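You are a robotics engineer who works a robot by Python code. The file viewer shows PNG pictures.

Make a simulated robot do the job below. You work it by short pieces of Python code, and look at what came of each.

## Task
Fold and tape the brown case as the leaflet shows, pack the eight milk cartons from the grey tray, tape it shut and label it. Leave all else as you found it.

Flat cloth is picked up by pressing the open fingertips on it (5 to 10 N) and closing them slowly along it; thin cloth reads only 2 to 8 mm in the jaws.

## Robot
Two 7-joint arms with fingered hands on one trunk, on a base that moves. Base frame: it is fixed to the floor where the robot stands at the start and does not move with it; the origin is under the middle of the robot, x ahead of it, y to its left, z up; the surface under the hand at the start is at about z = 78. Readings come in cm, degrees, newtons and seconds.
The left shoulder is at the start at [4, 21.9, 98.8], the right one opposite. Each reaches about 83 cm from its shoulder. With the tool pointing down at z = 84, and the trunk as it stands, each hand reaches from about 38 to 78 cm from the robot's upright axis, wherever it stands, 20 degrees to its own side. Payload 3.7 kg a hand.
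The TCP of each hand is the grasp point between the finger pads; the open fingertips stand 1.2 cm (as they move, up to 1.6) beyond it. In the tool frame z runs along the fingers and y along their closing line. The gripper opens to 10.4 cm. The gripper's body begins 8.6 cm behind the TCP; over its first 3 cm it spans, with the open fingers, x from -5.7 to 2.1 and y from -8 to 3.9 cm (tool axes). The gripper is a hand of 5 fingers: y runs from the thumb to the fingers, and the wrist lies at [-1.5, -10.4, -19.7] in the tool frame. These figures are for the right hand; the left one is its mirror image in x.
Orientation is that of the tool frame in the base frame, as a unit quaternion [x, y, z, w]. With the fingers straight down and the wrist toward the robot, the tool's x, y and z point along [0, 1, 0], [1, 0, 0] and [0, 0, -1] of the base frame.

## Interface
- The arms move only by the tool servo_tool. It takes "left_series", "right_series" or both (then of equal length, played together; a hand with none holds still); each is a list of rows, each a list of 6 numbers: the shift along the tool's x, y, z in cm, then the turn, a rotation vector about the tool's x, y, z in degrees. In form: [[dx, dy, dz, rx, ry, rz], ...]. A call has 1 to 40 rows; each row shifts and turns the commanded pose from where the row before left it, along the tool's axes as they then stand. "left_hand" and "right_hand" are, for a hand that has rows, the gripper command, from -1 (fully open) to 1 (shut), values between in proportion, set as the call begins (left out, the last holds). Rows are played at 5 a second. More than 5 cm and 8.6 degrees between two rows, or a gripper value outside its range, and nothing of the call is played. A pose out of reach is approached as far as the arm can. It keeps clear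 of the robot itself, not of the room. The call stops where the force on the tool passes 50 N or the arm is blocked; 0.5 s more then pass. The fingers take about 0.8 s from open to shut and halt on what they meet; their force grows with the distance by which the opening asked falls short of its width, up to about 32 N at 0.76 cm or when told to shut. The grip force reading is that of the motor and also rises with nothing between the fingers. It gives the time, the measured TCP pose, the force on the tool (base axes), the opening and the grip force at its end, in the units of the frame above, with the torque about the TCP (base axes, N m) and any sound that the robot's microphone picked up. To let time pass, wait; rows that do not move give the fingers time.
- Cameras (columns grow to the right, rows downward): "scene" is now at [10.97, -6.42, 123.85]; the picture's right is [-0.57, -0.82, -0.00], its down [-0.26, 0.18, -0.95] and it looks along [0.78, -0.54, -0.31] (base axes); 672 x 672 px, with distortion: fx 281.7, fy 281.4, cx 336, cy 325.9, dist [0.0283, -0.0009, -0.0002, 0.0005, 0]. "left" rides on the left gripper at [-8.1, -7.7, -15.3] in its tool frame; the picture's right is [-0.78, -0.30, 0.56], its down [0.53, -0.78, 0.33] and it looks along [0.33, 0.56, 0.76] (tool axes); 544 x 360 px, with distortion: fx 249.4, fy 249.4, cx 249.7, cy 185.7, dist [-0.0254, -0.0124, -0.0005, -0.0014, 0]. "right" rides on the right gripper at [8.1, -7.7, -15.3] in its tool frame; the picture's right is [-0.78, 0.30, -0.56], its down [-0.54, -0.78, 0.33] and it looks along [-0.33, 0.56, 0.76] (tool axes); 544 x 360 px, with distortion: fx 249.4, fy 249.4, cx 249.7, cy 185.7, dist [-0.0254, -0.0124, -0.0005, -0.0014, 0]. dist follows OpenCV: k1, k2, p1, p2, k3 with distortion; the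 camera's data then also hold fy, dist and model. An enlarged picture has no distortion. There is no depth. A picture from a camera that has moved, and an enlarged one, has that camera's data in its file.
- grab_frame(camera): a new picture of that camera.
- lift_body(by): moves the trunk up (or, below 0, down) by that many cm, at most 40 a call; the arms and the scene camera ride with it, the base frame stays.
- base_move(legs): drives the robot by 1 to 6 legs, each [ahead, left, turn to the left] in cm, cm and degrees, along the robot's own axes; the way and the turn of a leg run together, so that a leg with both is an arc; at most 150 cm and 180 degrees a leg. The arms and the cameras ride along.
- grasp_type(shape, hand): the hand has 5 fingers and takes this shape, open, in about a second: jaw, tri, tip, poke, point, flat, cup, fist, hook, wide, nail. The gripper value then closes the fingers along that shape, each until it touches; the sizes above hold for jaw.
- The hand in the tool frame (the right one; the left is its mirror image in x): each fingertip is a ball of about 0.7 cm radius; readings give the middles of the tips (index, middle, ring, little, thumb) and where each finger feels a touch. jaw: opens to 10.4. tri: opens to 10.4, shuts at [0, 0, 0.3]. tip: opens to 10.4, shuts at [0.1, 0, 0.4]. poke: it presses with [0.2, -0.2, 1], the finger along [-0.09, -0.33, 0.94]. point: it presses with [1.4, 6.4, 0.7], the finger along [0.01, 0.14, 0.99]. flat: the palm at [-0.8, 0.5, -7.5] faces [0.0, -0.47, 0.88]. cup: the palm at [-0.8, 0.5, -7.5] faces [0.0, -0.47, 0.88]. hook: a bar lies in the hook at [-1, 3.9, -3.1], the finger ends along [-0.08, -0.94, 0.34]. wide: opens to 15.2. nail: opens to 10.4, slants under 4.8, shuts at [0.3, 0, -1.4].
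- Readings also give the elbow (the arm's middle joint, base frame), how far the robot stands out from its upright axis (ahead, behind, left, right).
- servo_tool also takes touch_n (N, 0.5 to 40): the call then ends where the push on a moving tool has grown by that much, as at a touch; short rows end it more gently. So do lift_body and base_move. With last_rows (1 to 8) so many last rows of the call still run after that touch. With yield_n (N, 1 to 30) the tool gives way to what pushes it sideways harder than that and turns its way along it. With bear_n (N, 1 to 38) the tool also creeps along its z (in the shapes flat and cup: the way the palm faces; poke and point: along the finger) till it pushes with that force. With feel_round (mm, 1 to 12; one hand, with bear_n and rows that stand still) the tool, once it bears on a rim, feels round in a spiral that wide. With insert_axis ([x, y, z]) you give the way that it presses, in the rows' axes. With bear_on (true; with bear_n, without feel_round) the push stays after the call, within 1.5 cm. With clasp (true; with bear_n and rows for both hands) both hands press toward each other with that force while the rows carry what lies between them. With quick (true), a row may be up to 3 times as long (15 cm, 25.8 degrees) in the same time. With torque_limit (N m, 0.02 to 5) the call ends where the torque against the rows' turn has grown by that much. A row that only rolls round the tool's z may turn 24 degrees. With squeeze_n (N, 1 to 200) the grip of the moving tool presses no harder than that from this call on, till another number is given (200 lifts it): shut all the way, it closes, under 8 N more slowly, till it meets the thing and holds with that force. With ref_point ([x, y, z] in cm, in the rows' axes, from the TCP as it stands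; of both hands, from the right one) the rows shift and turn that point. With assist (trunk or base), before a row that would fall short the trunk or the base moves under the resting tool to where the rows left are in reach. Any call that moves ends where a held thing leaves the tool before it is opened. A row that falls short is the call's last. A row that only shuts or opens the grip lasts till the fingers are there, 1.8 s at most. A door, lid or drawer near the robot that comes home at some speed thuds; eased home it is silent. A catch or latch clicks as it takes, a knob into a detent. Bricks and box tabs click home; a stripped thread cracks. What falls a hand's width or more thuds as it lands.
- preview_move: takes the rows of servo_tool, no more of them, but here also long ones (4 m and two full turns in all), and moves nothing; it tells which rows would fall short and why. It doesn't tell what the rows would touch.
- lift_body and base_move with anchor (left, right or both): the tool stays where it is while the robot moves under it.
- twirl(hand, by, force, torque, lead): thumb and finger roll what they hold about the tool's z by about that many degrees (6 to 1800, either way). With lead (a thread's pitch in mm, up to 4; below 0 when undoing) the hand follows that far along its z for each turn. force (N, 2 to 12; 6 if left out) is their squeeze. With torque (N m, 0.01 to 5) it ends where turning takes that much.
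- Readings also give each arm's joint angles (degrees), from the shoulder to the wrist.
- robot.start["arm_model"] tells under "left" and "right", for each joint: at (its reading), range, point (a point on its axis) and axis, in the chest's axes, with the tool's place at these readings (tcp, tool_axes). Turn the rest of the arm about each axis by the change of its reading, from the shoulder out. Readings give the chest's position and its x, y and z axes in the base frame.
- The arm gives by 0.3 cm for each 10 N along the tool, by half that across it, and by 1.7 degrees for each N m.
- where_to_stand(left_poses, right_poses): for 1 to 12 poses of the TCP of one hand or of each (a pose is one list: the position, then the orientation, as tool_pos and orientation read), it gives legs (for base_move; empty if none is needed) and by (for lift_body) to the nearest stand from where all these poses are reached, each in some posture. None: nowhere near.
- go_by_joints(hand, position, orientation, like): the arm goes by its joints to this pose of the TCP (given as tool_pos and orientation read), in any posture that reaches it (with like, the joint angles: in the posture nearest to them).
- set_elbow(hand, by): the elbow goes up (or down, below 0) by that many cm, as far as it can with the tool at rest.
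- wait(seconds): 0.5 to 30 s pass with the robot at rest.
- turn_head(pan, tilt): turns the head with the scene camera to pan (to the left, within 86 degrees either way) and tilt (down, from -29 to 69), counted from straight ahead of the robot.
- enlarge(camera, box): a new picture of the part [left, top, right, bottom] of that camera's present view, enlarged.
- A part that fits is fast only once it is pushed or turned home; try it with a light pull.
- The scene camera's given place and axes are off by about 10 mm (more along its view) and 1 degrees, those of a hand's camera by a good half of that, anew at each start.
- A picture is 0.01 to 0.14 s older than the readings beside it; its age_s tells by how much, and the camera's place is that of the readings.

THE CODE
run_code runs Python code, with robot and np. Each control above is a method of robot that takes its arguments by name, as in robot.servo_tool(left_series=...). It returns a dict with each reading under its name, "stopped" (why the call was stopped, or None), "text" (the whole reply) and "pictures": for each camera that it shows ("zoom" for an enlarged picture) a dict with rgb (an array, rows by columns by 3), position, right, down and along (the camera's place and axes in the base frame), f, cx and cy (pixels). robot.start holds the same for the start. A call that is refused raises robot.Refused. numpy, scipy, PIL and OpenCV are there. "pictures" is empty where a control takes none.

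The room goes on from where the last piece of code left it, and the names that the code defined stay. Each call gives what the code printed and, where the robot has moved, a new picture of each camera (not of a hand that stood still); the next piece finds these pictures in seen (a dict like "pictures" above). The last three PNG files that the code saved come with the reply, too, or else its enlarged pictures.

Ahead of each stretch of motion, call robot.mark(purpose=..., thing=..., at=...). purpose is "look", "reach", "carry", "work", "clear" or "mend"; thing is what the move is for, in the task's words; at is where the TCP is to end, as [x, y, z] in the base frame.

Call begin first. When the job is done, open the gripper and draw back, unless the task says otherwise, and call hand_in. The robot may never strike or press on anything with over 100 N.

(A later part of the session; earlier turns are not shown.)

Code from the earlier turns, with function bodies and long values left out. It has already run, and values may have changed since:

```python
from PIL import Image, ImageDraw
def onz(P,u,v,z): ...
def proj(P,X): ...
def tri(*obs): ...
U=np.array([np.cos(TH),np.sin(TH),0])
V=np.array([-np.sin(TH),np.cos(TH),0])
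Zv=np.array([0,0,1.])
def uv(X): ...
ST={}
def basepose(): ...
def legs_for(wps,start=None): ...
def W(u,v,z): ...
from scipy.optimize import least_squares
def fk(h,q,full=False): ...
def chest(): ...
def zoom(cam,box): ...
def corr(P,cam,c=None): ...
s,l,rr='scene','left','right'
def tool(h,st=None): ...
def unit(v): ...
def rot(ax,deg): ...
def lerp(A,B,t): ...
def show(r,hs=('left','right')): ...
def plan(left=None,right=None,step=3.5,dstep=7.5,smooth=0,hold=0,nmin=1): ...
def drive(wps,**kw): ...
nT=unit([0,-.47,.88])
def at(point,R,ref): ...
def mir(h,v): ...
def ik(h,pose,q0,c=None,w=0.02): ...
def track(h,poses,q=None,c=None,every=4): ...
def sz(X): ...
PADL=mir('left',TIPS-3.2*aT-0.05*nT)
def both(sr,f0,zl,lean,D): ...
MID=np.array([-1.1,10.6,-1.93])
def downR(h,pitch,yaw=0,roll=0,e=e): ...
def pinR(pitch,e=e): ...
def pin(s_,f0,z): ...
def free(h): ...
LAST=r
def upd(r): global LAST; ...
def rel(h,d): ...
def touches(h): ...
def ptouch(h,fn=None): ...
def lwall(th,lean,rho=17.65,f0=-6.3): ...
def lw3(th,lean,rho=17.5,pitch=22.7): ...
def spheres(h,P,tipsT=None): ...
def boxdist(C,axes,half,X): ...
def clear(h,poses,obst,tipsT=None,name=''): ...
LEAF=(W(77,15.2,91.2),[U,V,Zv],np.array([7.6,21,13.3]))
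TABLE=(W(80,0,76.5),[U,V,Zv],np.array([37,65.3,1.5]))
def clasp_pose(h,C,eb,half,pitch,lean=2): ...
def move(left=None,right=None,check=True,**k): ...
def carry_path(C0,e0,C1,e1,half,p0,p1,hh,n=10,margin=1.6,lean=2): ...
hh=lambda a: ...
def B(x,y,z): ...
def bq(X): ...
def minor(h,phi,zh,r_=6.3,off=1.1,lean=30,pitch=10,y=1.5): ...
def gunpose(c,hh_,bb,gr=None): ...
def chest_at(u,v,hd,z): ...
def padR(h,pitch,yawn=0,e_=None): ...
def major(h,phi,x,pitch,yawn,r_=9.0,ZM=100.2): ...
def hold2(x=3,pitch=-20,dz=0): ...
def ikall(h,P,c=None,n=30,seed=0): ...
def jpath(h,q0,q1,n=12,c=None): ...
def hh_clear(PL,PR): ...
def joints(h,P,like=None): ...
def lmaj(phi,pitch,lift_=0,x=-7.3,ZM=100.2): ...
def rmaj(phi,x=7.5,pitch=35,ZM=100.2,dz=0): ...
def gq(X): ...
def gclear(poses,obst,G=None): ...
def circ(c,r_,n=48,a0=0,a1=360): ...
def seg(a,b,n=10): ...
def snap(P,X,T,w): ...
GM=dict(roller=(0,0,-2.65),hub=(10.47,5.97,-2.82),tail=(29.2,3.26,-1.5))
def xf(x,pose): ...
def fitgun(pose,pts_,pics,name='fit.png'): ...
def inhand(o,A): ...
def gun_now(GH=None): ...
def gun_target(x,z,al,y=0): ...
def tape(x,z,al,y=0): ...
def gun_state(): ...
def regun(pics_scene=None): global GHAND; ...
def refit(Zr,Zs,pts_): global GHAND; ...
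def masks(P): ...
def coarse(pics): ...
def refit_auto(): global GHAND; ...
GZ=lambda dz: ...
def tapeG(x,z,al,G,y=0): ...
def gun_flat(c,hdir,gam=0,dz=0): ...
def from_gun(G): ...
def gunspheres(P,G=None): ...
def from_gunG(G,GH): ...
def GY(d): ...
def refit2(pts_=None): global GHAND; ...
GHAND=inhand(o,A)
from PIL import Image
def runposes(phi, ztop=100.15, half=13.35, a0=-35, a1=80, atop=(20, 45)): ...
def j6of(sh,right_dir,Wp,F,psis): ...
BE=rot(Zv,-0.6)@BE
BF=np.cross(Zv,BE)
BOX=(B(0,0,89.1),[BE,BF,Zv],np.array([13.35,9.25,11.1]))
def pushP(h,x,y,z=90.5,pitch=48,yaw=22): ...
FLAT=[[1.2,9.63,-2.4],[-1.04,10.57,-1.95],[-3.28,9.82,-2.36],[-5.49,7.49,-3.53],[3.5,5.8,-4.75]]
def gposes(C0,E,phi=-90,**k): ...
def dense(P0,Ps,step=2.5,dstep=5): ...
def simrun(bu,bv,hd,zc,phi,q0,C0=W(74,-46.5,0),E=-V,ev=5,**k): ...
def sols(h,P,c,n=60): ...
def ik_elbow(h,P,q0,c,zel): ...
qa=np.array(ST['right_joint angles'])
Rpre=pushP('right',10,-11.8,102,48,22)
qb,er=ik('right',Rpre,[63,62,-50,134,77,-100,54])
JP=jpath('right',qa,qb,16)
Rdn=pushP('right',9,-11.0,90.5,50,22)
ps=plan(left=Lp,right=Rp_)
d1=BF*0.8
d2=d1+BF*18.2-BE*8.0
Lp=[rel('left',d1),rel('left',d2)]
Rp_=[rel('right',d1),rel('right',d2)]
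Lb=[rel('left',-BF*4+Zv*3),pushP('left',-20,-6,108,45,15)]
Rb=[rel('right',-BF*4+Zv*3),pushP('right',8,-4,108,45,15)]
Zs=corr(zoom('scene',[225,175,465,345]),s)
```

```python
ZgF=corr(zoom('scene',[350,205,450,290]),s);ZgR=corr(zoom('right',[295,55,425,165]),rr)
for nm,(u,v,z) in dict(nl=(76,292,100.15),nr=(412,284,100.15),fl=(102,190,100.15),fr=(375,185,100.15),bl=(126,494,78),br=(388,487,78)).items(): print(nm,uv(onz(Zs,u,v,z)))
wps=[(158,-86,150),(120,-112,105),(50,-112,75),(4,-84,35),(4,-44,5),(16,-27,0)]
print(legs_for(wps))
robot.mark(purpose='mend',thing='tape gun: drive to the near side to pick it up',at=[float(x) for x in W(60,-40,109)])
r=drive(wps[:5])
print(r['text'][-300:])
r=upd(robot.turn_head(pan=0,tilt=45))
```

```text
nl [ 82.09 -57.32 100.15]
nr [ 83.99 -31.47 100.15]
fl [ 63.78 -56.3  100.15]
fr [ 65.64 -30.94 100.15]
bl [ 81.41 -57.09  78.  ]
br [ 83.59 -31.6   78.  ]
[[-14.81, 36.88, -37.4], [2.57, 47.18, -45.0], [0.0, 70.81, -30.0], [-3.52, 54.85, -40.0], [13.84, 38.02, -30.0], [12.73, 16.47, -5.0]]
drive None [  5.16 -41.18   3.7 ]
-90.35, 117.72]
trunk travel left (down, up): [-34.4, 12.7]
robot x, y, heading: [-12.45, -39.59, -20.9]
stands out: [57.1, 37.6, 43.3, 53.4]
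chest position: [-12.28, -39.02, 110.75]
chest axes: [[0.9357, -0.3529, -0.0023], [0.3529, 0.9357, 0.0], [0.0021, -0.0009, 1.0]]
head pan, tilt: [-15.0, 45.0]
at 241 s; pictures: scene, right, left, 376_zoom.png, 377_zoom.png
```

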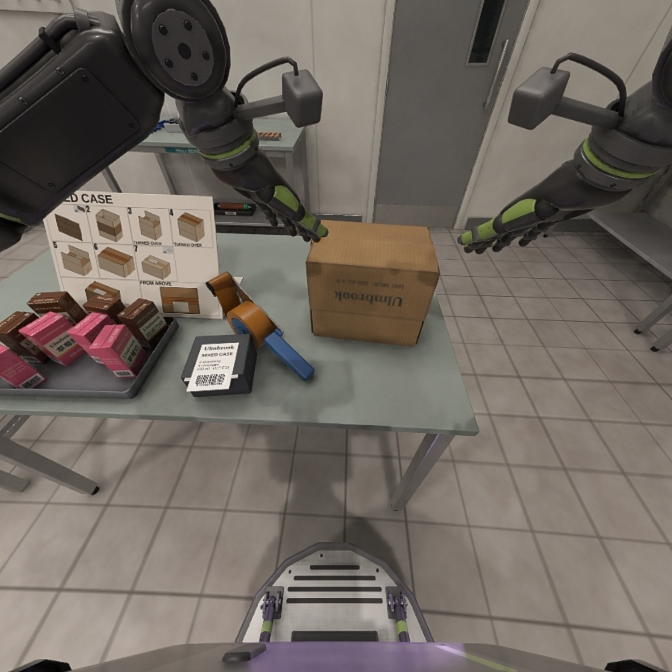

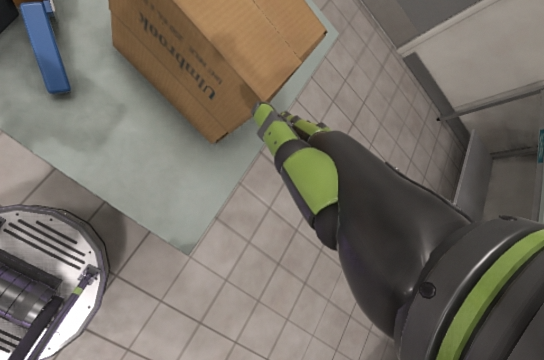

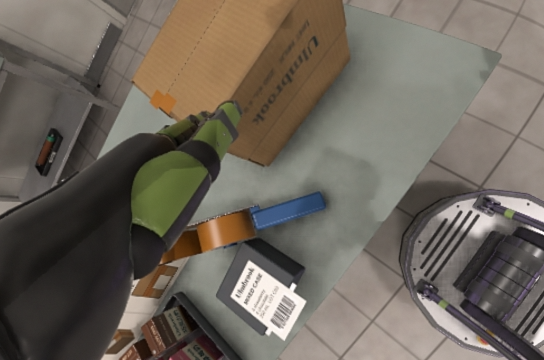

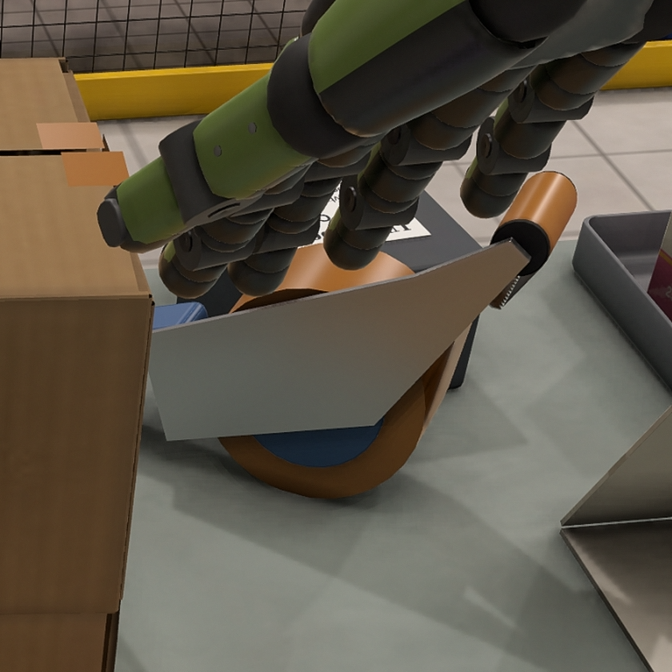

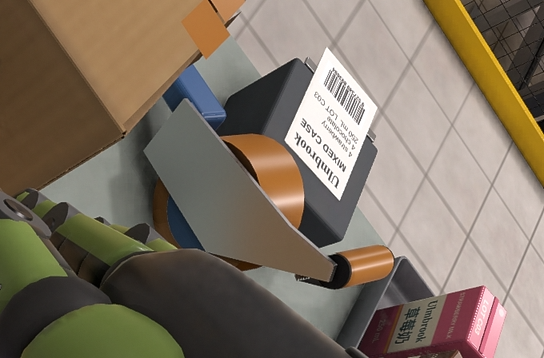

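```python
ZgS=corr(zoom('scene',[195,260,325,390]),s);ZgL=corr(zoom('left',[150,170,340,296]),l)
Zbx=corr(zoom('scene',[295,205,450,360]),s)
print(basepose())
```

```text
[  5.17 -41.18   3.7 ]
at 241 s; pictures: 381_zoom.png, 382_zoom.png, 383_zoom.png
```

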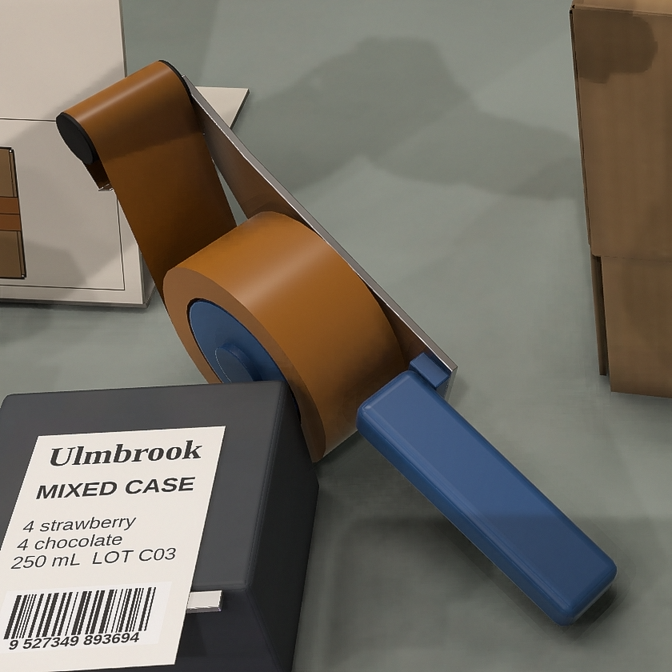

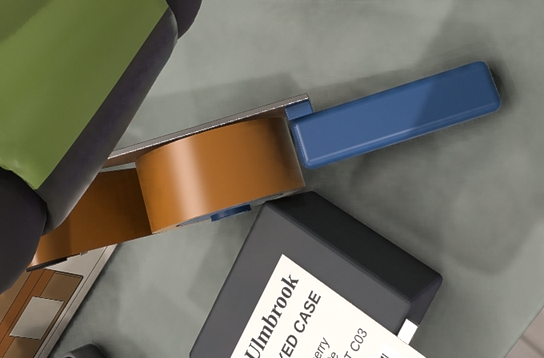

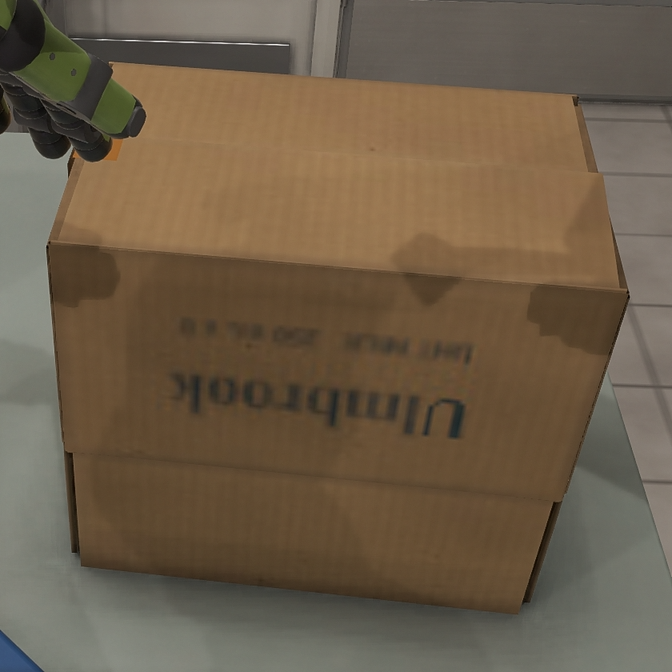

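```python
def stand(u,v,yaw,pitch=19.5,z=92.4):
    d=rot(Zv,yaw)@(-0.5*U-0.866*V);h_=d*np.cos(np.radians(pitch))-Zv*np.sin(np.radians(pitch));b_=-d*np.sin(np.radians(pitch))-Zv*np.cos(np.radians(pitch))
    return W(u,v,z),np.array([h_,b_,np.cross(h_,b_)]).T
G0=stand(66.1,-9.7,0);print(uv(G0[1][:,2]))
pp=[(ZgS,'roller',75,138),(ZgS,'hub',231,368),(ZgL,'hub',231,217)]
def res(x):
    o,A=stand(*x);out=[]
    for P,k,u,v in pp: out+=list(proj(P,o+A@np.array(GM[k]))[0]-[u,v])
    out+=list(proj(ZgL,o+A@np.array([29.2,3.26,0]))[0]-[492,84]);out+=list(proj(ZgS,o+A@np.array([29.2,3.26,0]))[0]-[591,598])
    return out
so=least_squares(res,[66.1,-9.7,0,19.5,92.4]);print(so.x,np.round(so.fun,1))
G0=stand(*so.x);o,A=G0
gq_=lambda X:(A.T@(X-o)).round(2)
for nm,a,b in (('handle top near root',(361,410),(308,166)),('handle top far root',(412,372),(293,120)),('handle top near tail',(566,614),(498,106)),('handle top far tail',(616,566),(483,62)),('plate corner',(456,368),(309,95))):
    X,e_=tri((ZgS,*a),(ZgL,*b));print(nm,gq_(X),uv(X),e_)
print('disp corner',[uv(x) if i==0 else x for i,x in enumerate(tri((ZgS,283,382),(ZgL,266,202)))],uv(onz(ZgL,308,190,78)),uv(onz(ZgS,318,478,78)))
print('hub',uv(o+A@np.array([10.47,5.97,0])))
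for nm,(u,v,z) in dict(nl=(48,243,100.15),nr=(629,291,100.15),fl=(112,62,100.15),fr=(574,96,100.15),bl=(81,566,78),br=(518,613,78),sn=(603,174,100.15),sf=(593,172,100.15)).items(): print(nm,uv(onz(Zbx,u,v,z)))
```

```text
[ 0.87 -0.5   0.  ]
[ 66.74 -10.23  -4.7   20.59  93.19] [-3.6 -1.9  4.2  2.5 -0.8 -2.1 -0.5  0.7 -0.6  0.4]
handle top near root [16.72  2.31 -1.49] [ 57.07 -21.58  85.15] [0.02 0.02]
handle top far root [16.62  2.73  1.58] [ 59.73 -23.13  84.79] [0.02 0.02]
handle top near tail [29.01  2.82 -1.42] [ 50.68 -30.93  80.35] [0.01 0.01]
handle top far tail [29.04  2.35  1.44] [ 52.92 -32.72  80.78] [0.05 0.05]
plate corner [18.11  1.49  2.59] [ 59.52 -25.21  85.43] [0.01 0.01]
disp corner [array([ 57.78, -18.2 ,  85.87]), array([0.02, 0.02])] [ 58.35 -17.75  78.  ] [ 58.87 -17.84  78.  ]
hub [ 62.36 -16.56  83.92]
nl [ 65.27 -30.5  100.15]
nr [ 63.42 -56.56 100.15]
fl [ 83.76 -31.52 100.15]
fr [ 81.68 -57.01 100.15]
bl [ 65.33 -30.88  78.  ]
br [ 63.52 -56.2   78.  ]
sn [ 73.46 -57.15 100.15]
sf [ 73.62 -56.69 100.15]
at 241 s; pictures: none, as the robot has not moved
```

```python
BC=W(73.55,-43.9,0);BE=unit(-0.071*U-0.997*V);BF=np.cross(Zv,BE)
BOX=(B(0,0,89.1),[BE,BF,Zv],np.array([13.35,9.25,11.1]))
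DISP=(W(52.5,-13,82),[U,V,Zv],np.array([6,6,4.]))
GS=(G0[0]-Zv*0.45,G0[1])
def rollgrip(phi,depth=0.1,off=0.6):
    f=np.radians(phi);ty=np.array([np.cos(f),np.sin(f),0]);tz=np.array([0,0,1.]);tx=np.cross(ty,tz);Rg=np.array([tx,ty,tz]).T  # tool axes in gun frame
    p=np.array([10.47,5.97,depth])+off*tx-0.25*ty
    return (-Rg.T@p,Rg.T)
print(rollgrip(-90),GHAND[0])
GHAND=rollgrip(-105)
RL=np.array([[-1,0,0],[0,0,1.],[0,1,0]]).T   # left tool axes in gun frame: x=-h, y=k, z=b
PL=np.array([23.3,4.0,0])
def lgun(G): return (G[0]+G[1]@PL,G[1]@RL)
def armpts(h,q,c):
    p,R,ps_,_=fk(h,q,True);g=lambda X:c[0]+c[1]@X
    sh,el,wr=g(ps_[1]),g(ps_[3]),g(ps_[5]);X=[];r_=[]
    for t in np.linspace(.3,1,6): X.append(sh+(el-sh)*t);r_.append(5.8)
    for t in np.linspace(.15,1,7): X.append(el+(wr-el)*t);r_.append(5.2)
    return np.array(X),np.array(r_),(g(p),c[1]@R)
JAWT=[[.6,2.4,.4],[-1.1,2.4,.4],[-2.7,2.5,0],[-4.2,2.6,-1.4],[0,-2.4,.3]];WIDET=[[.8,6.4,0],[-1,5.9,.4],[-2.7,5.7,.1],[-4.3,5.8,-2],[.2,-6,0]]
def armclear(ql,qr,c,tl=None,tr=None):
    a,ra,Pl=armpts('left',ql,c);b,rb,Pr=armpts('right',qr,c)
    s1,r1=spheres('left',Pl,tl);s2,r2=spheres('right',Pr,tr)
    a=np.r_[a,s1];ra=np.r_[ra,r1];b=np.r_[b,s2];rb=np.r_[rb,r2]
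    return round(float((np.linalg.norm(a[:,None]-b[None],axis=2)-ra[:,None]-rb[None]).min()),1)
def qtrack(h,poses,q,c):
    out=[]
    for P in poses:
        q,er=ik(h,P,q,c);out.append((q,er))
    return out
def runpath(half=13.35,ztop=100.15,pen=0.0,a0=-30,a1=80):
    rr_=1.2-pen;S=[(half+rr_,ztop-5.8,a0),(half+rr_,ztop-0.0,a0)]
    for th,al in((30,a0+12),(60,a0+24),(90,a0+36)): t=np.radians(th);S.append((half+rr_*np.cos(t),ztop+rr_*np.sin(t),al))
    S+=[(7,ztop+rr_,24),(0,ztop+rr_,32),(-7,ztop+rr_,40),(-half,ztop+rr_,50)]
    for th,al in((30,60),(60,70),(90,a1)): t=np.radians(th);S.append((-half-rr_*np.sin(t),ztop+rr_*np.cos(t),al))
    S.append((-half-rr_,ztop-5.8,a1));return S
for zc in(110.7,106):
    c=chest_at(17.1,-20.3,-4,zc)
    GHO=gun_target(-2,105,0,-2)
    qL,er=ik('left',lgun(GS),ST['left_joint angles'],c);print('L pick',qL.round(),er)
    up=(GS[0]+Zv*10,GS[1]);pathL=[lgun(lerp(up,GHO,t)) for t in np.linspace(0,1,12)]
    T=qtrack('left',pathL,qL,c);qL2=T[-1][0];print('L ho',qL2.round(),max(e for _,e in T),[int(q[5]) for q,_ in T])
    qR,er=ik_elbow('right',from_gun(GHO),[30,30,0,110,80,-60,-110],c,zc-22);print('R ho',qR.round(),er,armclear(qL2,qR,c,JAWT,WIDET))
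    qH,er=ik_elbow('left',hold2(-7),[40,10,-30,110,30,-60,60],c,zc-22);print('hold',qH.round(),er)
    RP=[tape(*s_) for s_ in runpath()]
    T=qtrack('right',dense(from_gun(GHO),[tape(17,103,-25),RP[0]]),qR,c);q=T[-1][0]
    T=qtrack('right',dense(RP[0],RP[1:]),q,c)
    for i in range(0,len(T),4): print(i,T[i][0].round(),round(T[i][1],2),armclear(qH,T[i][0],c,FLAT,WIDET))
    print(T[-1][0].round(),armclear(qH,T[-1][0],c,FLAT,WIDET))
```

```text
(array([ 9.87,  6.22, -0.1 ]), array([[-1., -0.,  0.],
       [ 0., -1.,  0.],
       [ 0.,  0.,  1.]])) [9.79 6.77 0.24]
L pick [  76.    8. -101.  116.   32.  -96.   72.] 0.010851869401984475
L ho [ 79.  -8. -38.  76.  42. -47. 101.] 0.002827231736614456 [-100, -97, -93, -89, -85, -80, -75, -70, -64, -58, -53, -47]
R ho [  46.   15.   14.  117.   55.  -90. -114.] 0.10332522575050229 5.8
hold [ 44. -10. -78.  98. -42. -96.  69.] 0.000306693880428345
0 [  38.   18.   47.   82.   81.  -88. -138.] 0.0 5.6
4 [  42.   23.   39.   88.   76.  -90. -135.] 0.0 5.4
8 [  45.   26.   28.   96.   69.  -92. -136.] 0.0 5.8
12 [  48.   25.   12.  108.   57.  -94. -132.] 0.0 4.3
16 [  53.   20.   -5.  115.   44.  -97. -126.] 0.0 0.8
20 [  59.   12.  -21.  114.   31. -100. -120.] 0.0 -3.7
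24 [  70.    7.  -42.  105.   25. -101. -113.] 0.0 -2.4
28 [  84.    6.  -65.   96.   31. -102. -108.] 0.0 3.5
32 [  83.    5.  -79.   95.   30.  -98. -104.] 0.0 2.0
[  83.    5.  -79.   95.   30.  -98. -104.] 2.0
L pick [ 82.   8. -96. 119.  39. -98.  71.] 0.009916366547880744
L ho [ 88.  -7. -39.  71.  47. -47. 102.] 0.0029396204527683636 [-101, -97, -94, -89, -85, -80, -75, -69, -64, -58, -53, -47]
R ho [  55.   16.   11.  114.   55.  -93. -110.] 0.28359901921768016 5.9
hold [ 42. -14. -71. 101. -44. -95.  59.] 0.0003000375907026384
0 [  43.   19.   46.   84.   78.  -89. -132.] 0.0 6.0
4 [  49.   25.   37.   88.   73.  -92. -130.] 0.0 5.4
8 [  53.   28.   25.   94.   67.  -95. -132.] 0.0 5.4
12 [  57.   26.   10.  105.   57.  -98. -129.] 0.0 3.9
16 [  62.   21.   -7.  111.   46. -100. -123.] 0.0 0.8
20 [  70.   16.  -26.  110.   38. -101. -114.] 0.0 -2.3
24 [  81.   10.  -46.  101.   35. -101. -108.] 0.0 -1.6
28 [  93.    6.  -67.   93.   40. -101. -107.] 0.0 2.7
32 [  91.    5.  -79.   93.   38.  -99. -103.] 0.0 1.8
[  91.    5.  -79.   93.   38.  -99. -103.] 1.8
at 241 s; pictures: none, as the robot has not moved
```

```python
def hold3(x=-7,pitch=-22,yaw=0,dz=0):
    R=downR('left',pitch,e=BE);R=rot(R@nT,yaw)@R
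    return at(B(x,-9.0,100.55+dz),R,PADL)
hdB=np.degrees(np.arctan2(BF@V,BF@U))
RP=[tape(*s_) for s_ in runpath()];DP=dense(RP[0],RP[1:],3.5,8)
for bx in(-8,-13,-18):
  for by in(-58,-63):
    bp=uv(B(bx,by,0));c=chest_at(bp[0],bp[1],hdB,110.7)
    H={}
    for x,yaw in((-8,0),(-8,25),(2,0)):
        H[(x,yaw)]=ik_elbow('left',hold3(x,-22,yaw),[44,-10,-78,98,-42,-96,69],c,90)
    for ze in(92,98,104):
        q,er=ik_elbow('right',RP[0],[30,40,20,90,90,-60,-130],c,ze);T=qtrack('right',DP,q,c)
        print(bx,by,ze,'j6',round(min(abs(q[5]) for q,_ in T)),round(max(abs(q[5]) for q,_ in T)),'j7',round(min(q[6] for q,_ in T)),'err',round(max(e for _,e in T),1),[(k,round(H[k][1],1),int(H[k][0][5]),min(armclear(H[k][0],q,c,FLAT,WIDET) for q,_ in T)) for k in H])
```

```text
-8 -58 92 j6 19 91 j7 -146 err 0.0 [((-8, 0), np.float64(0.0), -98, 5.7), ((-8, 25), np.float64(0.0), -64, 5.6), ((2, 0), np.float64(0.0), -98, 4.3)]
-8 -58 98 j6 15 90 j7 -159 err 0.0 [((-8, 0), np.float64(0.0), -98, 5.7), ((-8, 25), np.float64(0.0), -64, 5.9), ((2, 0), np.float64(0.0), -98, 4.8)]
-8 -58 104 j6 15 90 j7 -159 err 0.0 [((-8, 0), np.float64(0.0), -98, 5.7), ((-8, 25), np.float64(0.0), -64, 5.9), ((2, 0), np.float64(0.0), -98, 4.8)]
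-8 -63 92 j6 25 82 j7 -146 err 0.0 [((-8, 0), np.float64(0.0), -88, 5.7), ((-8, 25), np.float64(0.0), -56, 5.6), ((2, 0), np.float64(0.0), -88, 4.1)]
-8 -63 98 j6 19 80 j7 -159 err 0.0 [((-8, 0), np.float64(0.0), -88, 5.7), ((-8, 25), np.float64(0.0), -56, 5.9), ((2, 0), np.float64(0.0), -88, 4.8)]
-8 -63 104 j6 19 80 j7 -160 err 0.0 [((-8, 0), np.float64(0.0), -88, 5.7), ((-8, 25), np.float64(0.0), -56, 5.9), ((2, 0), np.float64(0.0), -88, 4.8)]
-13 -58 92 j6 29 97 j7 -149 err 0.0 [((-8, 0), np.float64(0.0), -99, 4.5), ((-8, 25), np.float64(0.0), -70, 4.6), ((2, 0), np.float64(0.0), -95, 2.3)]
-13 -58 98 j6 25 95 j7 -159 err 0.0 [((-8, 0), np.float64(0.0), -99, 5.3), ((-8, 25), np.float64(0.0), -70, 5.1), ((2, 0), np.float64(0.0), -95, 3.1)]
-13 -58 104 j6 25 95 j7 -159 err 0.0 [((-8, 0), np.float64(0.0), -99, 5.3), ((-8, 25), np.float64(0.0), -70, 5.1), ((2, 0), np.float64(0.0), -95, 3.2)]
-13 -63 92 j6 36 88 j7 -149 err 0.0 [((-8, 0), np.float64(0.0), -89, 4.5), ((-8, 25), np.float64(0.0), -61, 4.6), ((2, 0), np.float64(0.0), -85, 2.2)]
-13 -63 98 j6 29 85 j7 -160 err 0.0 [((-8, 0), np.float64(0.0), -89, 5.7), ((-8, 25), np.float64(0.0), -61, 5.6), ((2, 0), np.float64(0.0), -85, 4.2)]
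-13 -63 104 j6 29 85 j7 -160 err 0.0 [((-8, 0), np.float64(0.0), -89, 5.7), ((-8, 25), np.float64(0.0), -61, 5.6), ((2, 0), np.float64(0.0), -85, 4.2)]
-18 -58 92 j6 40 99 j7 -150 err 0.0 [((-8, 0), np.float64(0.0), -98, 3.5), ((-8, 25), np.float64(0.0), -74, 3.9), ((2, 0), np.float64(0.0), -89, 1.1)]
-18 -58 98 j6 35 98 j7 -159 err 0.0 [((-8, 0), np.float64(0.0), -98, 4.3), ((-8, 25), np.float64(0.0), -74, 4.5), ((2, 0), np.float64(0.0), -89, 1.9)]
-18 -58 104 j6 35 98 j7 -159 err 0.0 [((-8, 0), np.float64(0.0), -98, 4.3), ((-8, 25), np.float64(0.0), -74, 4.5), ((2, 0), np.float64(0.0), -89, 1.9)]
-18 -63 92 j6 48 92 j7 -149 err 0.0 [((-8, 0), np.float64(0.0), -88, 2.9), ((-8, 25), np.float64(0.0), -64, 3.7), ((2, 0), np.float64(0.1), -82, 0.3)]
-18 -63 98 j6 39 88 j7 -161 err 0.0 [((-8, 0), np.float64(0.0), -88, 5.1), ((-8, 25), np.float64(0.0), -64, 5.0), ((2, 0), np.float64(0.1), -82, 3.0)]
-18 -63 104 j6 39 88 j7 -161 err 0.0 [((-8, 0), np.float64(0.0), -88, 5.2), ((-8, 25), np.float64(0.0), -64, 5.0), ((2, 0), np.float64(0.1), -82, 3.0)]
at 241 s; pictures: none, as the robot has not moved
```

```python
bp=uv(B(-18.5,-60,0));print(bp,hdB)
PKL=lgun(GS)
robot.mark(purpose='mend',thing='tape gun: take it by the handle',at=[float(x) for x in PKL[0]])
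drive([(bp[0],bp[1],hdB)])
upd(robot.grasp_type(shape='jaw',hand='left'))
Hov=(PKL[0]-PKL[1][:,2]*7+Zv*1,PKL[1])
mid=lerp(tool('left'),Hov,.55);mid=(mid[0]+Zv*3,mid[1])
ps=plan(left=[mid,Hov],smooth=1);clear('left',ps['left'],[BOX,DISP,LEAF]);track('left',ps['left'],every=3)
GX=np.array([GS[0]+GS[1]@np.array(c_) for c_ in([0,0,0],[10.47,5.97,0])])
print([ (np.linalg.norm(spheres('left',P)[0][:,None]-GX[None],axis=2)-spheres('left',P)[1][:,None]-np.array([3,5.8])).min().round(1) for P in ps['left']])
```

```text
[ 15.02 -21.18   0.  ] -4.073364492861096
drive None [ 14.5 -21.2  -3.5]
 left [[ 9.8  7.1  5.2  4.2  4.   3.3  3.4  3.9]
 [19.5 17.6 15.6 12.9 10.5  8.4  7.1  7. ]
 [10.9 12.9 14.7 16.7 18.9 21.  22.9 24.7]]
left 0 [101.  28. -70. 100.  86. -99.  43.] 0.0 elbow [ 49.  12. 117.]
left 3 [ 97.  21. -78. 113.  70. -95.  57.] 0.0 elbow [ 51.   8. 115.]
left 6 [ 91.  10. -91. 116.  52. -95.  68.] 0.0 elbow [ 52.   2. 111.]
left 7 [ 89.   6. -95. 115.  46. -96.  71.] 0.0 elbow [ 52.  -0. 110.]
[np.float64(11.5), np.float64(11.3), np.float64(11.3), np.float64(10.7), np.float64(9.9), np.float64(9.2), np.float64(8.7), np.float64(8.9)]
at 245 s; pictures: scene, right, left
```

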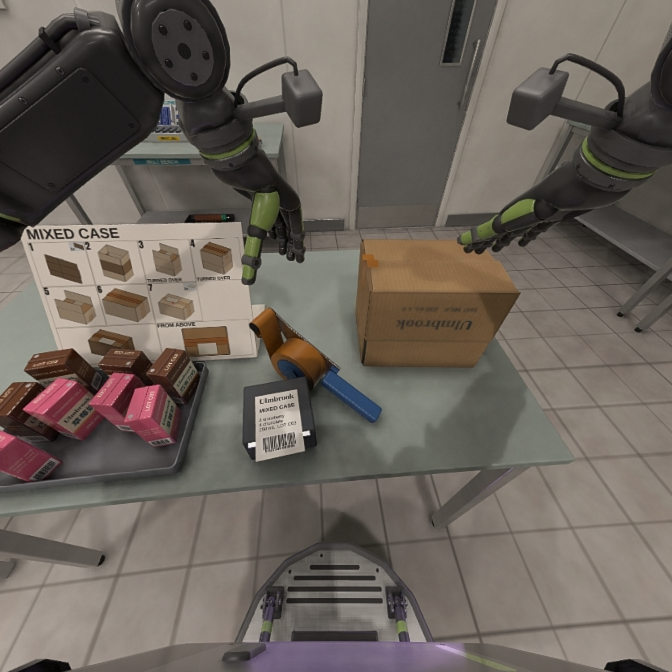

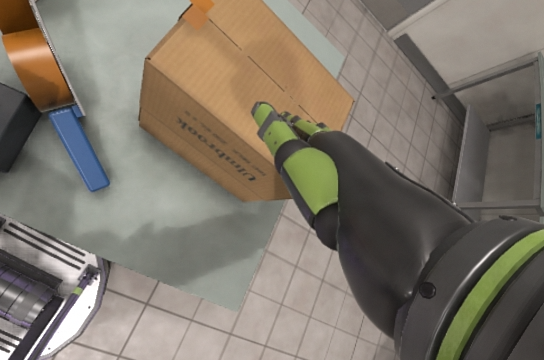

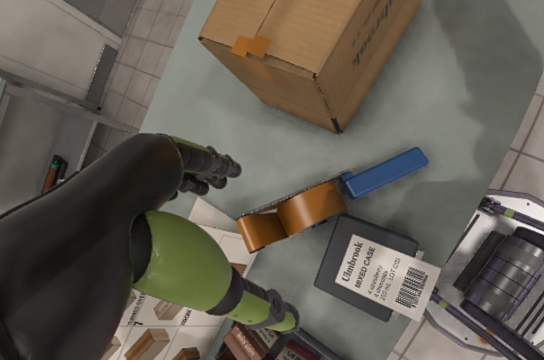

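```python
ZhL=corr(zoom('left',[310,120,450,213]),l);ZhR=corr(zoom('right',[0,95,160,201]),rr)
ZlabL=corr(zoom('left',[280,205,480,337]),l);ZlabS=corr(zoom('scene',[230,370,330,470]),s)
ZcL=corr(zoom('left',[180,0,400,146]),l);ZcR=corr(zoom('right',[110,0,380,215]),rr)
ims=[]
for P in(ZhL,ZhR):
    im=Image.fromarray(P['rgb']);d=ImageDraw.Draw(im)
    for h_ in(16.7,29.1):
        for k_ in(-1.5,1.5):
            u,v=proj(P,GS[0]+GS[1]@np.array([h_,2.5,k_]))[0];d.ellipse([u-3,v-3,u+3,v+3],fill=(255,0,0))
    ims.append(im)
out=Image.new('RGB',(1088,360));out.paste(ims[0],(0,0));out.paste(ims[1],(544,0));out.save('a.png')
```

```text
at 245 s; pictures: a.png
```

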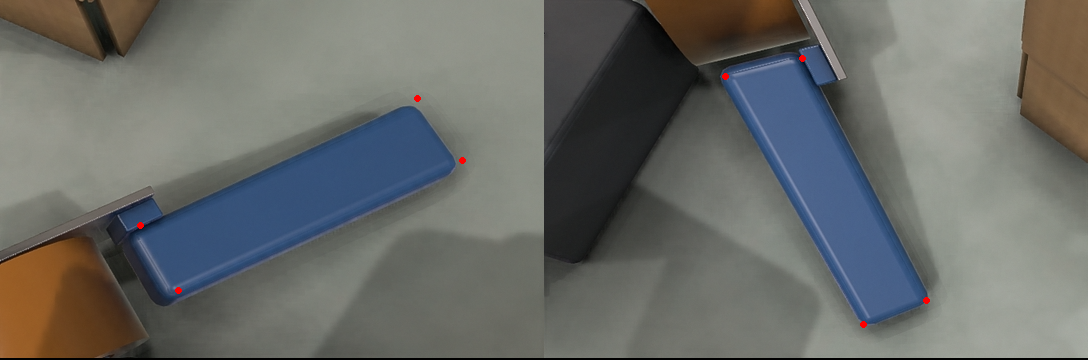

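```python
PL=np.array([23.0,3.7,0]);PKL=lgun(GS);Hov=(PKL[0]-PKL[1][:,2]*7+Zv*1,PKL[1])
r=move(left=[mid,Hov,(PKL[0]-PKL[1][:,2]*3,PKL[1]),PKL],smooth=1,step=3,left_hand=-0.3)
r=upd(robot.servo_tool(left_series=[[0]*6],left_hand=1));show(r,['left'])
print(ST['left_fingertips'])
```

```text
stopped: None t 248.1
left uv [ 55.24 -26.77  81.06] F [-0.16 -0.84  0.4 ] T [ 0.01 -0.    0.  ] gap 6.92 grip 0.2 q [82.7, 10.3, -103.2, 114.8, 36.3, -89.3, 72.4]
  | left joints allow a turn about the tool's z of: [200.0, -100.0]
   left 11 rows; off target [ 0.01  0.08 -0.13] 0.1
stopped: None t 250.4
left uv [ 55.22 -26.85  81.05] F [ 1.59 -2.02  1.  ] T [ 0.05  0.02 -0.16] gap 2.2 grip 32.0 q [82.8, 10.6, -103.2, 114.8, 36.4, -89.0, 72.0]
  | left_mean force: [0.23, -0.83, -0.1]
  | left_touch: [[-0.82, 1.51, 0.44], [1.0, 1.56, 0.34], [2.75, 1.48, -0.05], [4.2, 1.53, -1.25], [-0.14, -1.85, 0.29]]
  | right_mean force: [0.02, -0.06, 0.0]
  | left joints allow a turn about the tool's z of: [200.0, -100.0]
[[-0.81, 1.88, 0.4], [0.98, 1.95, 0.43], [2.7, 2.03, 0.0], [4.17, 1.98, -1.19], [-0.12, -2.28, 0.28]]
at 250 s; pictures: scene, left
```

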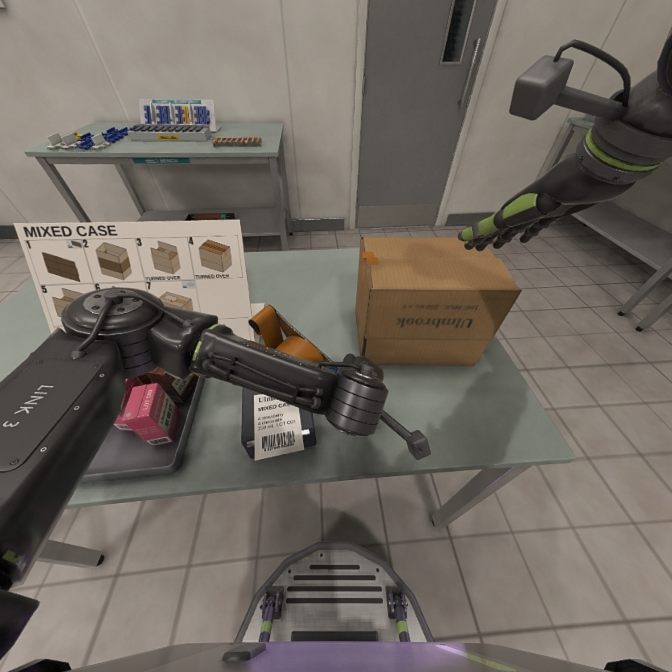

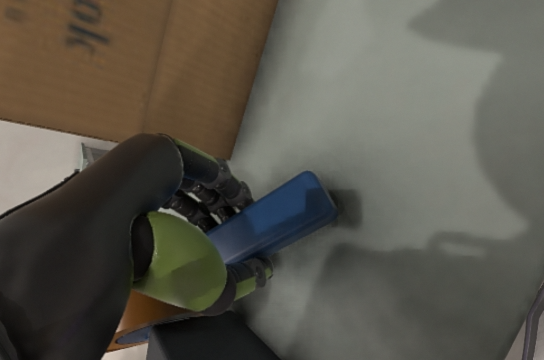

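```python
GHO=gun_target(-3,103.5,0,-2);Rho=from_gun(GHO);Rpre=(Rho[0]-Rho[1][:,2]*9,Rho[1])
c=chest();print(uv(c[0]))
qa=np.array(ST['right_joint angles']);print(qa)
for like in([40,45,-5,125,70,-65,-105],[55,50,-20,125,60,-60,-100],[40,45,-5,125,-110,65,75]):
    qb,er=ik('right',Rpre,like);print(qb.round(),round(er,2),'elbow',uv(c[0]+c[1]@fk('right',qb,True)[2][3]))
    JP=jpath('right',qa,qb,12);clear('right',JP,[BOX],WIDET);print(np.array([uv(P[0]) for P in JP]).round().T)
    T=qtrack('right',dense(Rpre,[Rho,tape(16.5,103.5,-22),tape(16,96,-30)]+[tape(*s_) for s_ in runpath()],3.5,8),qb,c)
    print('j6',[int(q[5]) for q,_ in T],max(e for _,e in T),'j7',min(q[6] for q,_ in T),'j5',[int(q[4]) for q,_ in T][::4])
def gun_at_hub(hub,al,yaw):
    k_=rot(Zv,yaw)@BF;e_=np.cross(k_,Zv);a=np.radians(al);h_=np.cos(a)*Zv-np.sin(a)*e_;b_=np.cos(a)*e_+np.sin(a)*Zv;A=np.array([h_,b_,k_]).T
    return (hub-A@np.array([10.47,5.97,0]),A)
yaw0=np.degrees(np.arctan2(np.cross(BF,GS[1][:,2])[2],BF@GS[1][:,2]));print(yaw0)
GP=[gun_at_hub(W(62.6,-18.2,83.7),-92,yaw0),gun_at_hub(W(62.5,-20,83.7),-70,yaw0),gun_at_hub(W(62.4,-20.5,84),-48,yaw0),gun_at_hub(W(63,-20,92),-24,yaw0*.8),gun_at_hub(W(66,-21,108),-8,yaw0*.4),gun_at_hub(W(69,-29,115),0,yaw0*.1),GHO]
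LP=[lgun(G) for G in GP];ps=plan(left=LP,smooth=1,step=3,dstep=6)['left']
GHL=(-RL.T@PL,RL.T)
gclear(ps[::2],[BOX,DISP,LEAF],GHL);clear('left',ps[::2],[BOX,DISP]);track('left',ps,every=4)
print([hh_clear(P,Rpre) for P in ps[::2]])
```

```text
[ 14.73 -21.04 110.01]
[ 108.5   52.4  -71.   108.9   95.6 -106.    54.5]
[ 36.  45.   2. 132.  67. -68. -90.] 0.01 elbow [ 30.59 -66.3   93.17]
 right [[ 7.8  7.1  6.7  6.6  6.9  7.4  8.   8.4  8.8  9.2  9.7 10.2]]
[[ 54.  54.  55.  56.  57.  58.  59.  61.  61.  62.  63.  62.]
 [-45. -44. -43. -42. -41. -40. -40. -41. -41. -43. -44. -46.]
 [109. 109. 108. 107. 107. 107. 108. 109. 110. 111. 112. 113.]]
j6 [-66, -64, -62, -60, -60, -61, -62, -64, -67, -67, -67, -67, -66, -65, -65, -66, -67, -68, -69, -70, -72, -75, -77, -80, -83, -85, -88, -90, -92, -95, -97, -99, -100, -99, -97] 0.0020360938126320035 j7 -142.43429142063817 j5 [65, 78, 97, 102, 91, 70, 49, 33, 27]
[ 36.  54.  -3. 132.  68. -59. -86.] 0.01 elbow [ 28.35 -69.2   96.05]
 right [[ 7.8  6.9  6.3  6.1  6.3  6.7  7.3  7.6  8.1  8.7  9.4 10.2]]
[[ 54.  55.  55.  56.  58.  59.  60.  61.  62.  62.  63.  62.]
 [-45. -44. -43. -42. -42. -42. -42. -42. -43. -44. -45. -46.]
 [109. 108. 108. 107. 107. 107. 107. 108. 109. 110. 112. 113.]]
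j6 [-58, -57, -55, -53, -53, -53, -55, -58, -61, -62, -62, -63, -61, -60, -60, -60, -61, -62, -64, -65, -67, -71, -74, -77, -80, -83, -85, -88, -90, -93, -96, -98, -99, -99, -97] 0.0025551412068631194 j7 -143.92638861319438 j5 [67, 83, 103, 109, 97, 74, 51, 36, 29]
[  36.   45.    2.  132. -113.   68.   90.] 0.01 elbow [ 30.6  -66.3   93.18]
 right [[ 7.8 11.3 14.3 19.9 25.7 25.  24.3 23.7 21.3 18.2 16.5 10.2]]
[[ 54.  62.  68.  69.  68.  63.  58.  55.  54.  56.  60.  62.]
 [-45. -43. -41. -39. -38. -37. -35. -34. -33. -34. -38. -46.]
 [109. 112. 118. 126. 132. 137. 138. 136. 131. 125. 119. 113.]]
j6 [66, 64, 62, 60, 60, 61, 62, 64, 67, 67, 67, 67, 66, 65, 65, 66, 67, 68, 69, 70, 72, 75, 77, 80, 83, 85, 88, 90, 92, 95, 97, 98, 99, 97, 94] 0.0020363198209793778 j7 37.57194765204072 j5 [-114, -101, -82, -77, -88, -109, -130, -146, -149]
-30.627800429349367
gun [[ 8.3  7.4  6.7  6.1  5.7  5.4  5.1  4.7  3.5  3.6  5.7  3.9  2.6  2.2]
 [-0.6  0.1  0.6  1.   1.2  1.6  1.7  4.6  8.4 11.7 15.7 19.2 23.3 26.9]
 [ 3.3  2.3  1.8  1.9  2.2  2.6  3.5  4.4  5.9  8.2 12.3 18.4 24.7 30.6]]
 left [[ 6.2  5.5  5.   4.6  4.4  4.8  4.8  7.5 11.6 15.7 19.1 20.6 20.7 20.3]
 [ 5.7  6.3  6.9  7.4  8.1  9.7 13.3 18.2 23.5 29.1 32.3 33.7 34.5 34.2]]
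left 0 [ 83.  13. -99. 115.  39. -85.  72.] 0.0 elbow [ 51.   4. 106.]
left 4 [ 81.  25. -87. 116.  53. -68.  67.] 0.0 elbow [ 50.  10. 106.]
left 8 [ 76.  36. -76. 112.  75. -52.  56.] 0.0 elbow [ 47.  16. 104.]
left 12 [ 71.  43. -63. 106. 100. -45.  45.] 0.0 elbow [ 45.  20. 103.]
left 16 [ 74.  44. -55. 101. 110. -42.  53.] 0.0 elbow [ 45.  20. 104.]
left 20 [ 85.  39. -58.  96.  99. -33.  78.] 0.0 elbow [ 47.  18. 109.]
left 24 [ 92.  21. -63.  86.  68. -30. 109.] 0.0 elbow [ 51.   9. 112.]
left 27 [ 93.   6. -64.  73.  56. -29. 115.] 0.0 elbow [ 52.   0. 112.]
[16.0, 14.2, 13.6, 13.1, 12.8, 13.3, 12.5, 10.9, 11.6, 13.1, 13.7, 12.4, 12.1, 10.3]
at 250 s; pictures: none, as the robot has not moved
```

```python
GHO=gun_target(-1.5,103.5,-10,-2);Rho=from_gun(GHO);Rpre=(Rho[0]-Rho[1][:,2]*8,Rho[1])
qb,er=ik('right',Rpre,[36,48,0,132,67,-65,-88]);print(qb.round())
robot.mark(purpose='mend',thing='tape gun: right hand to the hand-over place',at=[float(x) for x in Rpre[0]])
upd(robot.grasp_type(shape='wide',hand='right'))
joints('right',Rpre,like=qb);print(uv(ST['right_elbow']),ST['right_fingertips'])
GP=[gun_at_hub(W(62.6,-18.2,83.7),-92,yaw0),gun_at_hub(W(62.4,-20.3,83.7),-70,yaw0),gun_at_hub(W(62.2,-20.8,84),-48,yaw0),gun_at_hub(W(62.6,-20.5,92),-26,yaw0*.8),gun_at_hub(W(65,-21,106),-14,yaw0*.45)]
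LP=[lgun(G) for G in GP]
robot.mark(purpose='mend',thing='tape gun: lift it by the handle',at=[float(x) for x in LP[-1][0]])
r=move(left=LP,smooth=1,step=2.8,dstep=6)
print(ST['left_fingertips'])
```

```text
[ 26.  44.  10. 128.  73. -59. -94.]
stopped: None t 256.7
right uv [ 63.15 -49.79 112.25] F [-0.2  -0.53 -0.7 ] T [ 0.02 -0.01  0.01] gap 15.17 grip 0.1 q [-14.9, 98.3, 21.1, 128.5, 41.1, -5.3, -34.8]
  | left_touch: [[-0.69, 1.51, 0.38], [1.1, 1.52, 0.36], [2.64, 1.51, -0.03], [4.26, 1.52, -1.24], [-0.1, -1.94, 0.25]]
off [-0.06 -0.11  0.05] 0.4294823479786239
[ 18.03 -74.35 114.83] [[0.59, 8.35, -1.54], [-1.1, 8.34, -1.34], [-2.74, 8.43, -1.67], [-4.54, 7.85, -3.81], [-0.05, -8.33, -1.5]]
stopped: None t 261.1
left uv [ 64.57 -21.66 118.79] F [-0.05 -0.13 -5.2 ] T [-0.04  0.01  0.01] gap 2.08 grip 32.0 q [81.0, 45.4, -55.1, 100.6, 107.9, -42.1, 64.5]
  | left_touch: [[-0.74, 1.5, 0.34], [0.99, 1.39, 0.38], [2.64, 1.43, -0.01], [4.12, 1.38, -0.75], [-0.09, -1.92, 0.27]]
  | left joints allow a turn about the tool's z of: [140.0, -120.0]
   left 20 rows; off target [-0.18  0.13  0.08] 0.37
[[-0.68, 1.97, 0.42], [0.95, 1.95, 0.46], [2.73, 1.88, 0.07], [4.07, 1.6, -1.31], [-0.16, -2.46, 0.31]]
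at 261 s; pictures: scene, right, left
```

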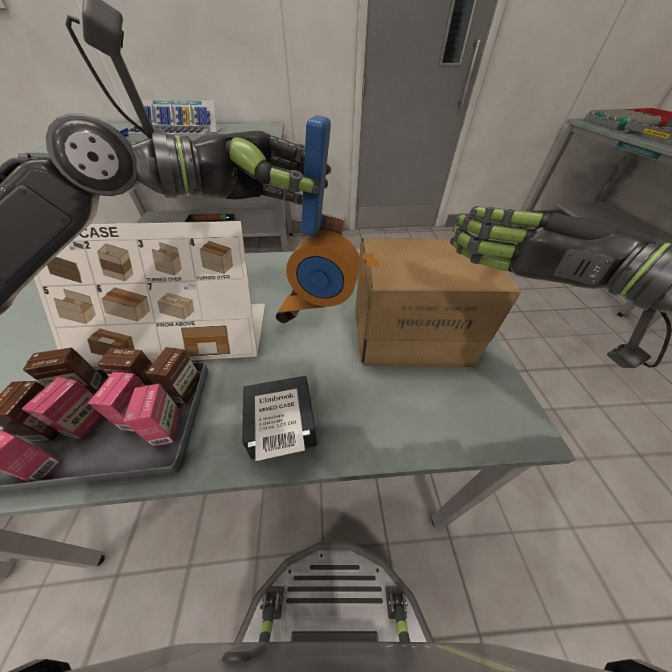

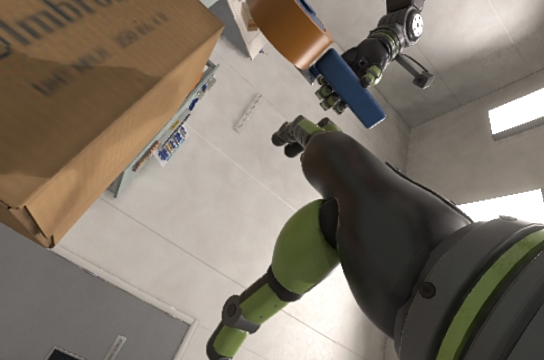

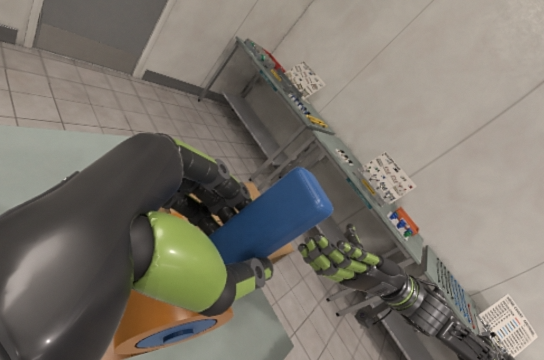

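```python
robot.mark(purpose='mend',thing='tape gun: right elbow down before taking it',at=[float(x) for x in Rpre[0]])
r=upd(robot.set_elbow(hand='right',by=-21));show(r,['right']);print(uv(ST['right_elbow']))
```

```text
stopped: None t 262.6
right uv [ 63.22 -49.67 112.2 ] F [-0.14 -0.17 -0.7 ] T [ 0.01 -0.04  0.03] gap 15.17 grip 0.0 q [-34.1, 94.9, 44.3, 128.0, 68.4, -9.8, -62.8]
  | left_touch: [[-0.7, 1.53, 0.4], [0.98, 1.54, 0.41], [2.71, 1.4, -0.08], [4.08, 1.36, -0.85], [0.01, -1.9, 0.3]]
  | right hand out of reach, approached as far as the arm can: row 1
[ 18.34 -74.65 111.75]
at 263 s; pictures: scene
```

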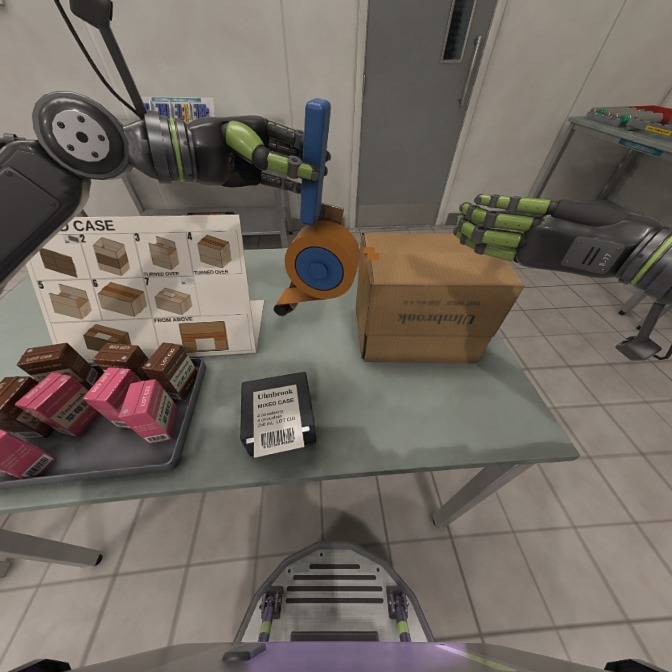

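```python
def camgap(h,q):
    p,R,ps_,_=fk(h,q,True);cam=p+R@mir(h,[8.4,-8.2,-16]);wr,el=ps_[5],ps_[3];d=unit(el-wr);t=np.clip((cam-wr)@d,0,29);return round(float(np.linalg.norm(cam-wr-d*t)),1),round(float((cam-wr)@d),1)
print(LAST['text'])
c=chest()
for q in([26,44,10,128,73,-59,-94],[-34.1,94.9,44.3,128,68.4,-9.8,-62.8],[90.3,63,-55,128,97.7,-107.6,54.6],[38,18,47,82,81,-88,-138],[83,5,-79,95,30,-98,-104]): print(q,camgap('right',q))
for q,el in sols('right',tool('right'),c,80):
    if q[5]<0: print(q.round(),el.round(),camgap('right',q))
```

```text
time: 262.6
left_tool_pos: [49.79, -46.6, 118.83]
left_orientation: [0.72, 0.32, -0.563, 0.25]
left_wrist_force: [-0.5, -0.1, -4.1]
left_torque: [0.0, -0.04, 0.03]
left_finger_gap: 2.09
left_grip_force: 31.5
left_shape: jaw
left_fingertips: [[-0.68, 1.97, 0.42], [0.95, 1.95, 0.46], [2.76, 1.94, -0.11], [4.07, 1.6, -1.31], [0.02, -2.44, 0.24]]
left_touch: [[-0.7, 1.53, 0.4], [0.98, 1.54, 0.41], [2.71, 1.4, -0.08], [4.08, 1.36, -0.85], [0.01, -1.9, 0.3]]
left_joint angles: [84.3, 45.3, -56.7, 99.4, 109.5, -42.4, 64.8]
left_elbow: [49.11, 0.15, 107.91]
right_tool_pos: [36.8, -71.48, 112.2]
right_orientation: [0.147, 0.693, -0.203, 0.676]
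right_wrist_force: [-0.2, -0.1, -0.7]
right_torque: [-0.01, -0.04, 0.03]
right_finger_gap: 15.17
right_grip_force: 0.0
right_shape: wide
right_fingertips: [[0.59, 8.35, -1.54], [-1.1, 8.34, -1.34], [-2.74, 8.43, -1.67], [-4.54, 7.85, -3.81], [-0.05, -8.33, -1.5]]
right_joint angles: [-34.1, 94.9, 44.3, 128.0, 68.4, -9.8, -62.8]
right_elbow: [-14.4, -75.51, 111.75]
right hand out of reach, approached as far as the arm can: row 1
trunk travel left (down, up): [-33.9, 13.3]
robot x, y, heading: [4.36, -25.31, -28.1]
stands out: [56.5, 38.5, 51.0, 60.4]
chest position: [4.52, -25.31, 109.18]
chest axes: [[0.8802, -0.4746, -0.0017], [0.4746, 0.8802, 0.0007], [0.0012, -0.0014, 1.0]]
head pan, tilt: [0.1, 45.0]
[26, 44, 10, 128, 73, -59, -94] (9.0, 5.9)
[-34.1, 94.9, 44.3, 128, 68.4, -9.8, -62.8] (10.8, -2.7)
[90.3, 63, -55, 128, 97.7, -107.6, 54.6] (10.8, -5.6)
[38, 18, 47, 82, 81, -88, -138] (9.3, 5.5)
[83, 5, -79, 95, 30, -98, -104] (4.8, 9.7)
[  43.    5.   28.  128.   58. -100. -111.] [ 39. -48.  87.] (5.5, 9.3)
[  43.    5.   28.  128.   58. -100. -111.] [ 39. -48.  87.] (5.5, 9.3)
[ 31.  35.  13. 128.  70. -69. -96.] [ 31. -63.  88.] (8.0, 7.3)
[ 28.  46.   9. 128.  73. -58. -92.] [ 28. -67.  91.] (9.1, 5.8)
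[ 53.  85. -39. 128.  76. -17. -74.] [ 19. -75. 108.] (10.8, -1.4)
[ 55.  85. -41. 128.  76. -16. -74.] [ 19. -75. 108.] (10.8, -1.5)
[ 65.  86. -52. 128.  75. -15. -72.] [ 19. -75. 109.] (10.8, -1.7)
[ 76.  86. -63. 128.  74. -14. -71.] [ 19. -75. 109.] (10.8, -1.9)
[ 124.   86. -113.  128.   72.  -11.  -67.] [ 19. -75. 111.] (10.8, -2.4)
[-14.  98.  21. 128.  53.  -5. -46.] [ 18. -74. 114.] (10.8, -3.6)
[-13.  99.  20. 128.  51.  -5. -43.] [ 18. -74. 114.] (10.8, -3.6)
[-12.  99.  19. 128.  47.  -5. -40.] [ 18. -74. 114.] (10.8, -3.7)
[-10. 100.  16. 128.  35.  -4. -26.] [ 18. -74. 115.] (10.8, -3.9)
[ -8. 102.  13. 128.   2.  -3.   7.] [ 18. -74. 116.] (10.8, -4.3)
[ -8. 102.  13. 128.   0.  -3.   9.] [ 18. -74. 116.] (10.8, -4.3)
[ -6. 104.   9. 128. -39.  -4.  49.] [ 18. -74. 117.] (10.8, -4.7)
[ -5. 105.   9. 128. -40.  -4.  50.] [ 18. -74. 117.] (10.8, -4.8)
[ -5. 105.   8. 128. -47.  -5.  58.] [ 18. -74. 118.] (10.8, -4.9)
[ -4. 109.   5. 128. -65.  -8.  77.] [ 18. -73. 119.] (10.8, -5.5)
[ -5. 132.  -8. 128. -77. -32. 101.] [ 19. -67. 130.] (10.8, -8.7)
[ -5. 132.  -8. 128. -77. -32. 101.] [ 19. -67. 130.] (10.8, -8.7)
[ 147.  -13.  137.  128.  -58. -100.  129.] [ 36. -38. 135.] (10.8, -6.9)
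[ 147.  -13.  137.  128.  -58. -100.  129.] [ 36. -38. 135.] (10.8, -6.9)
[ 147.  -13.  137.  128.  -58. -100.  129.] [ 36. -38. 135.] (10.8, -6.9)
[ 147.  -13.  137.  128.  -58. -100.  129.] [ 36. -38. 135.] (10.8, -7.0)
[ 147.  -13.  137.  128.  -58. -100.  129.] [ 36. -38. 135.] (10.8, -7.0)
[ 147.  -13.  137.  128.  -58. -100.  129.] [ 36. -38. 135.] (10.8, -7.0)
[ 147.  -13.  138.  128.  -58. -100.  129.] [ 36. -38. 135.] (10.8, -7.0)
at 263 s; pictures: none, as the robot has not moved
```

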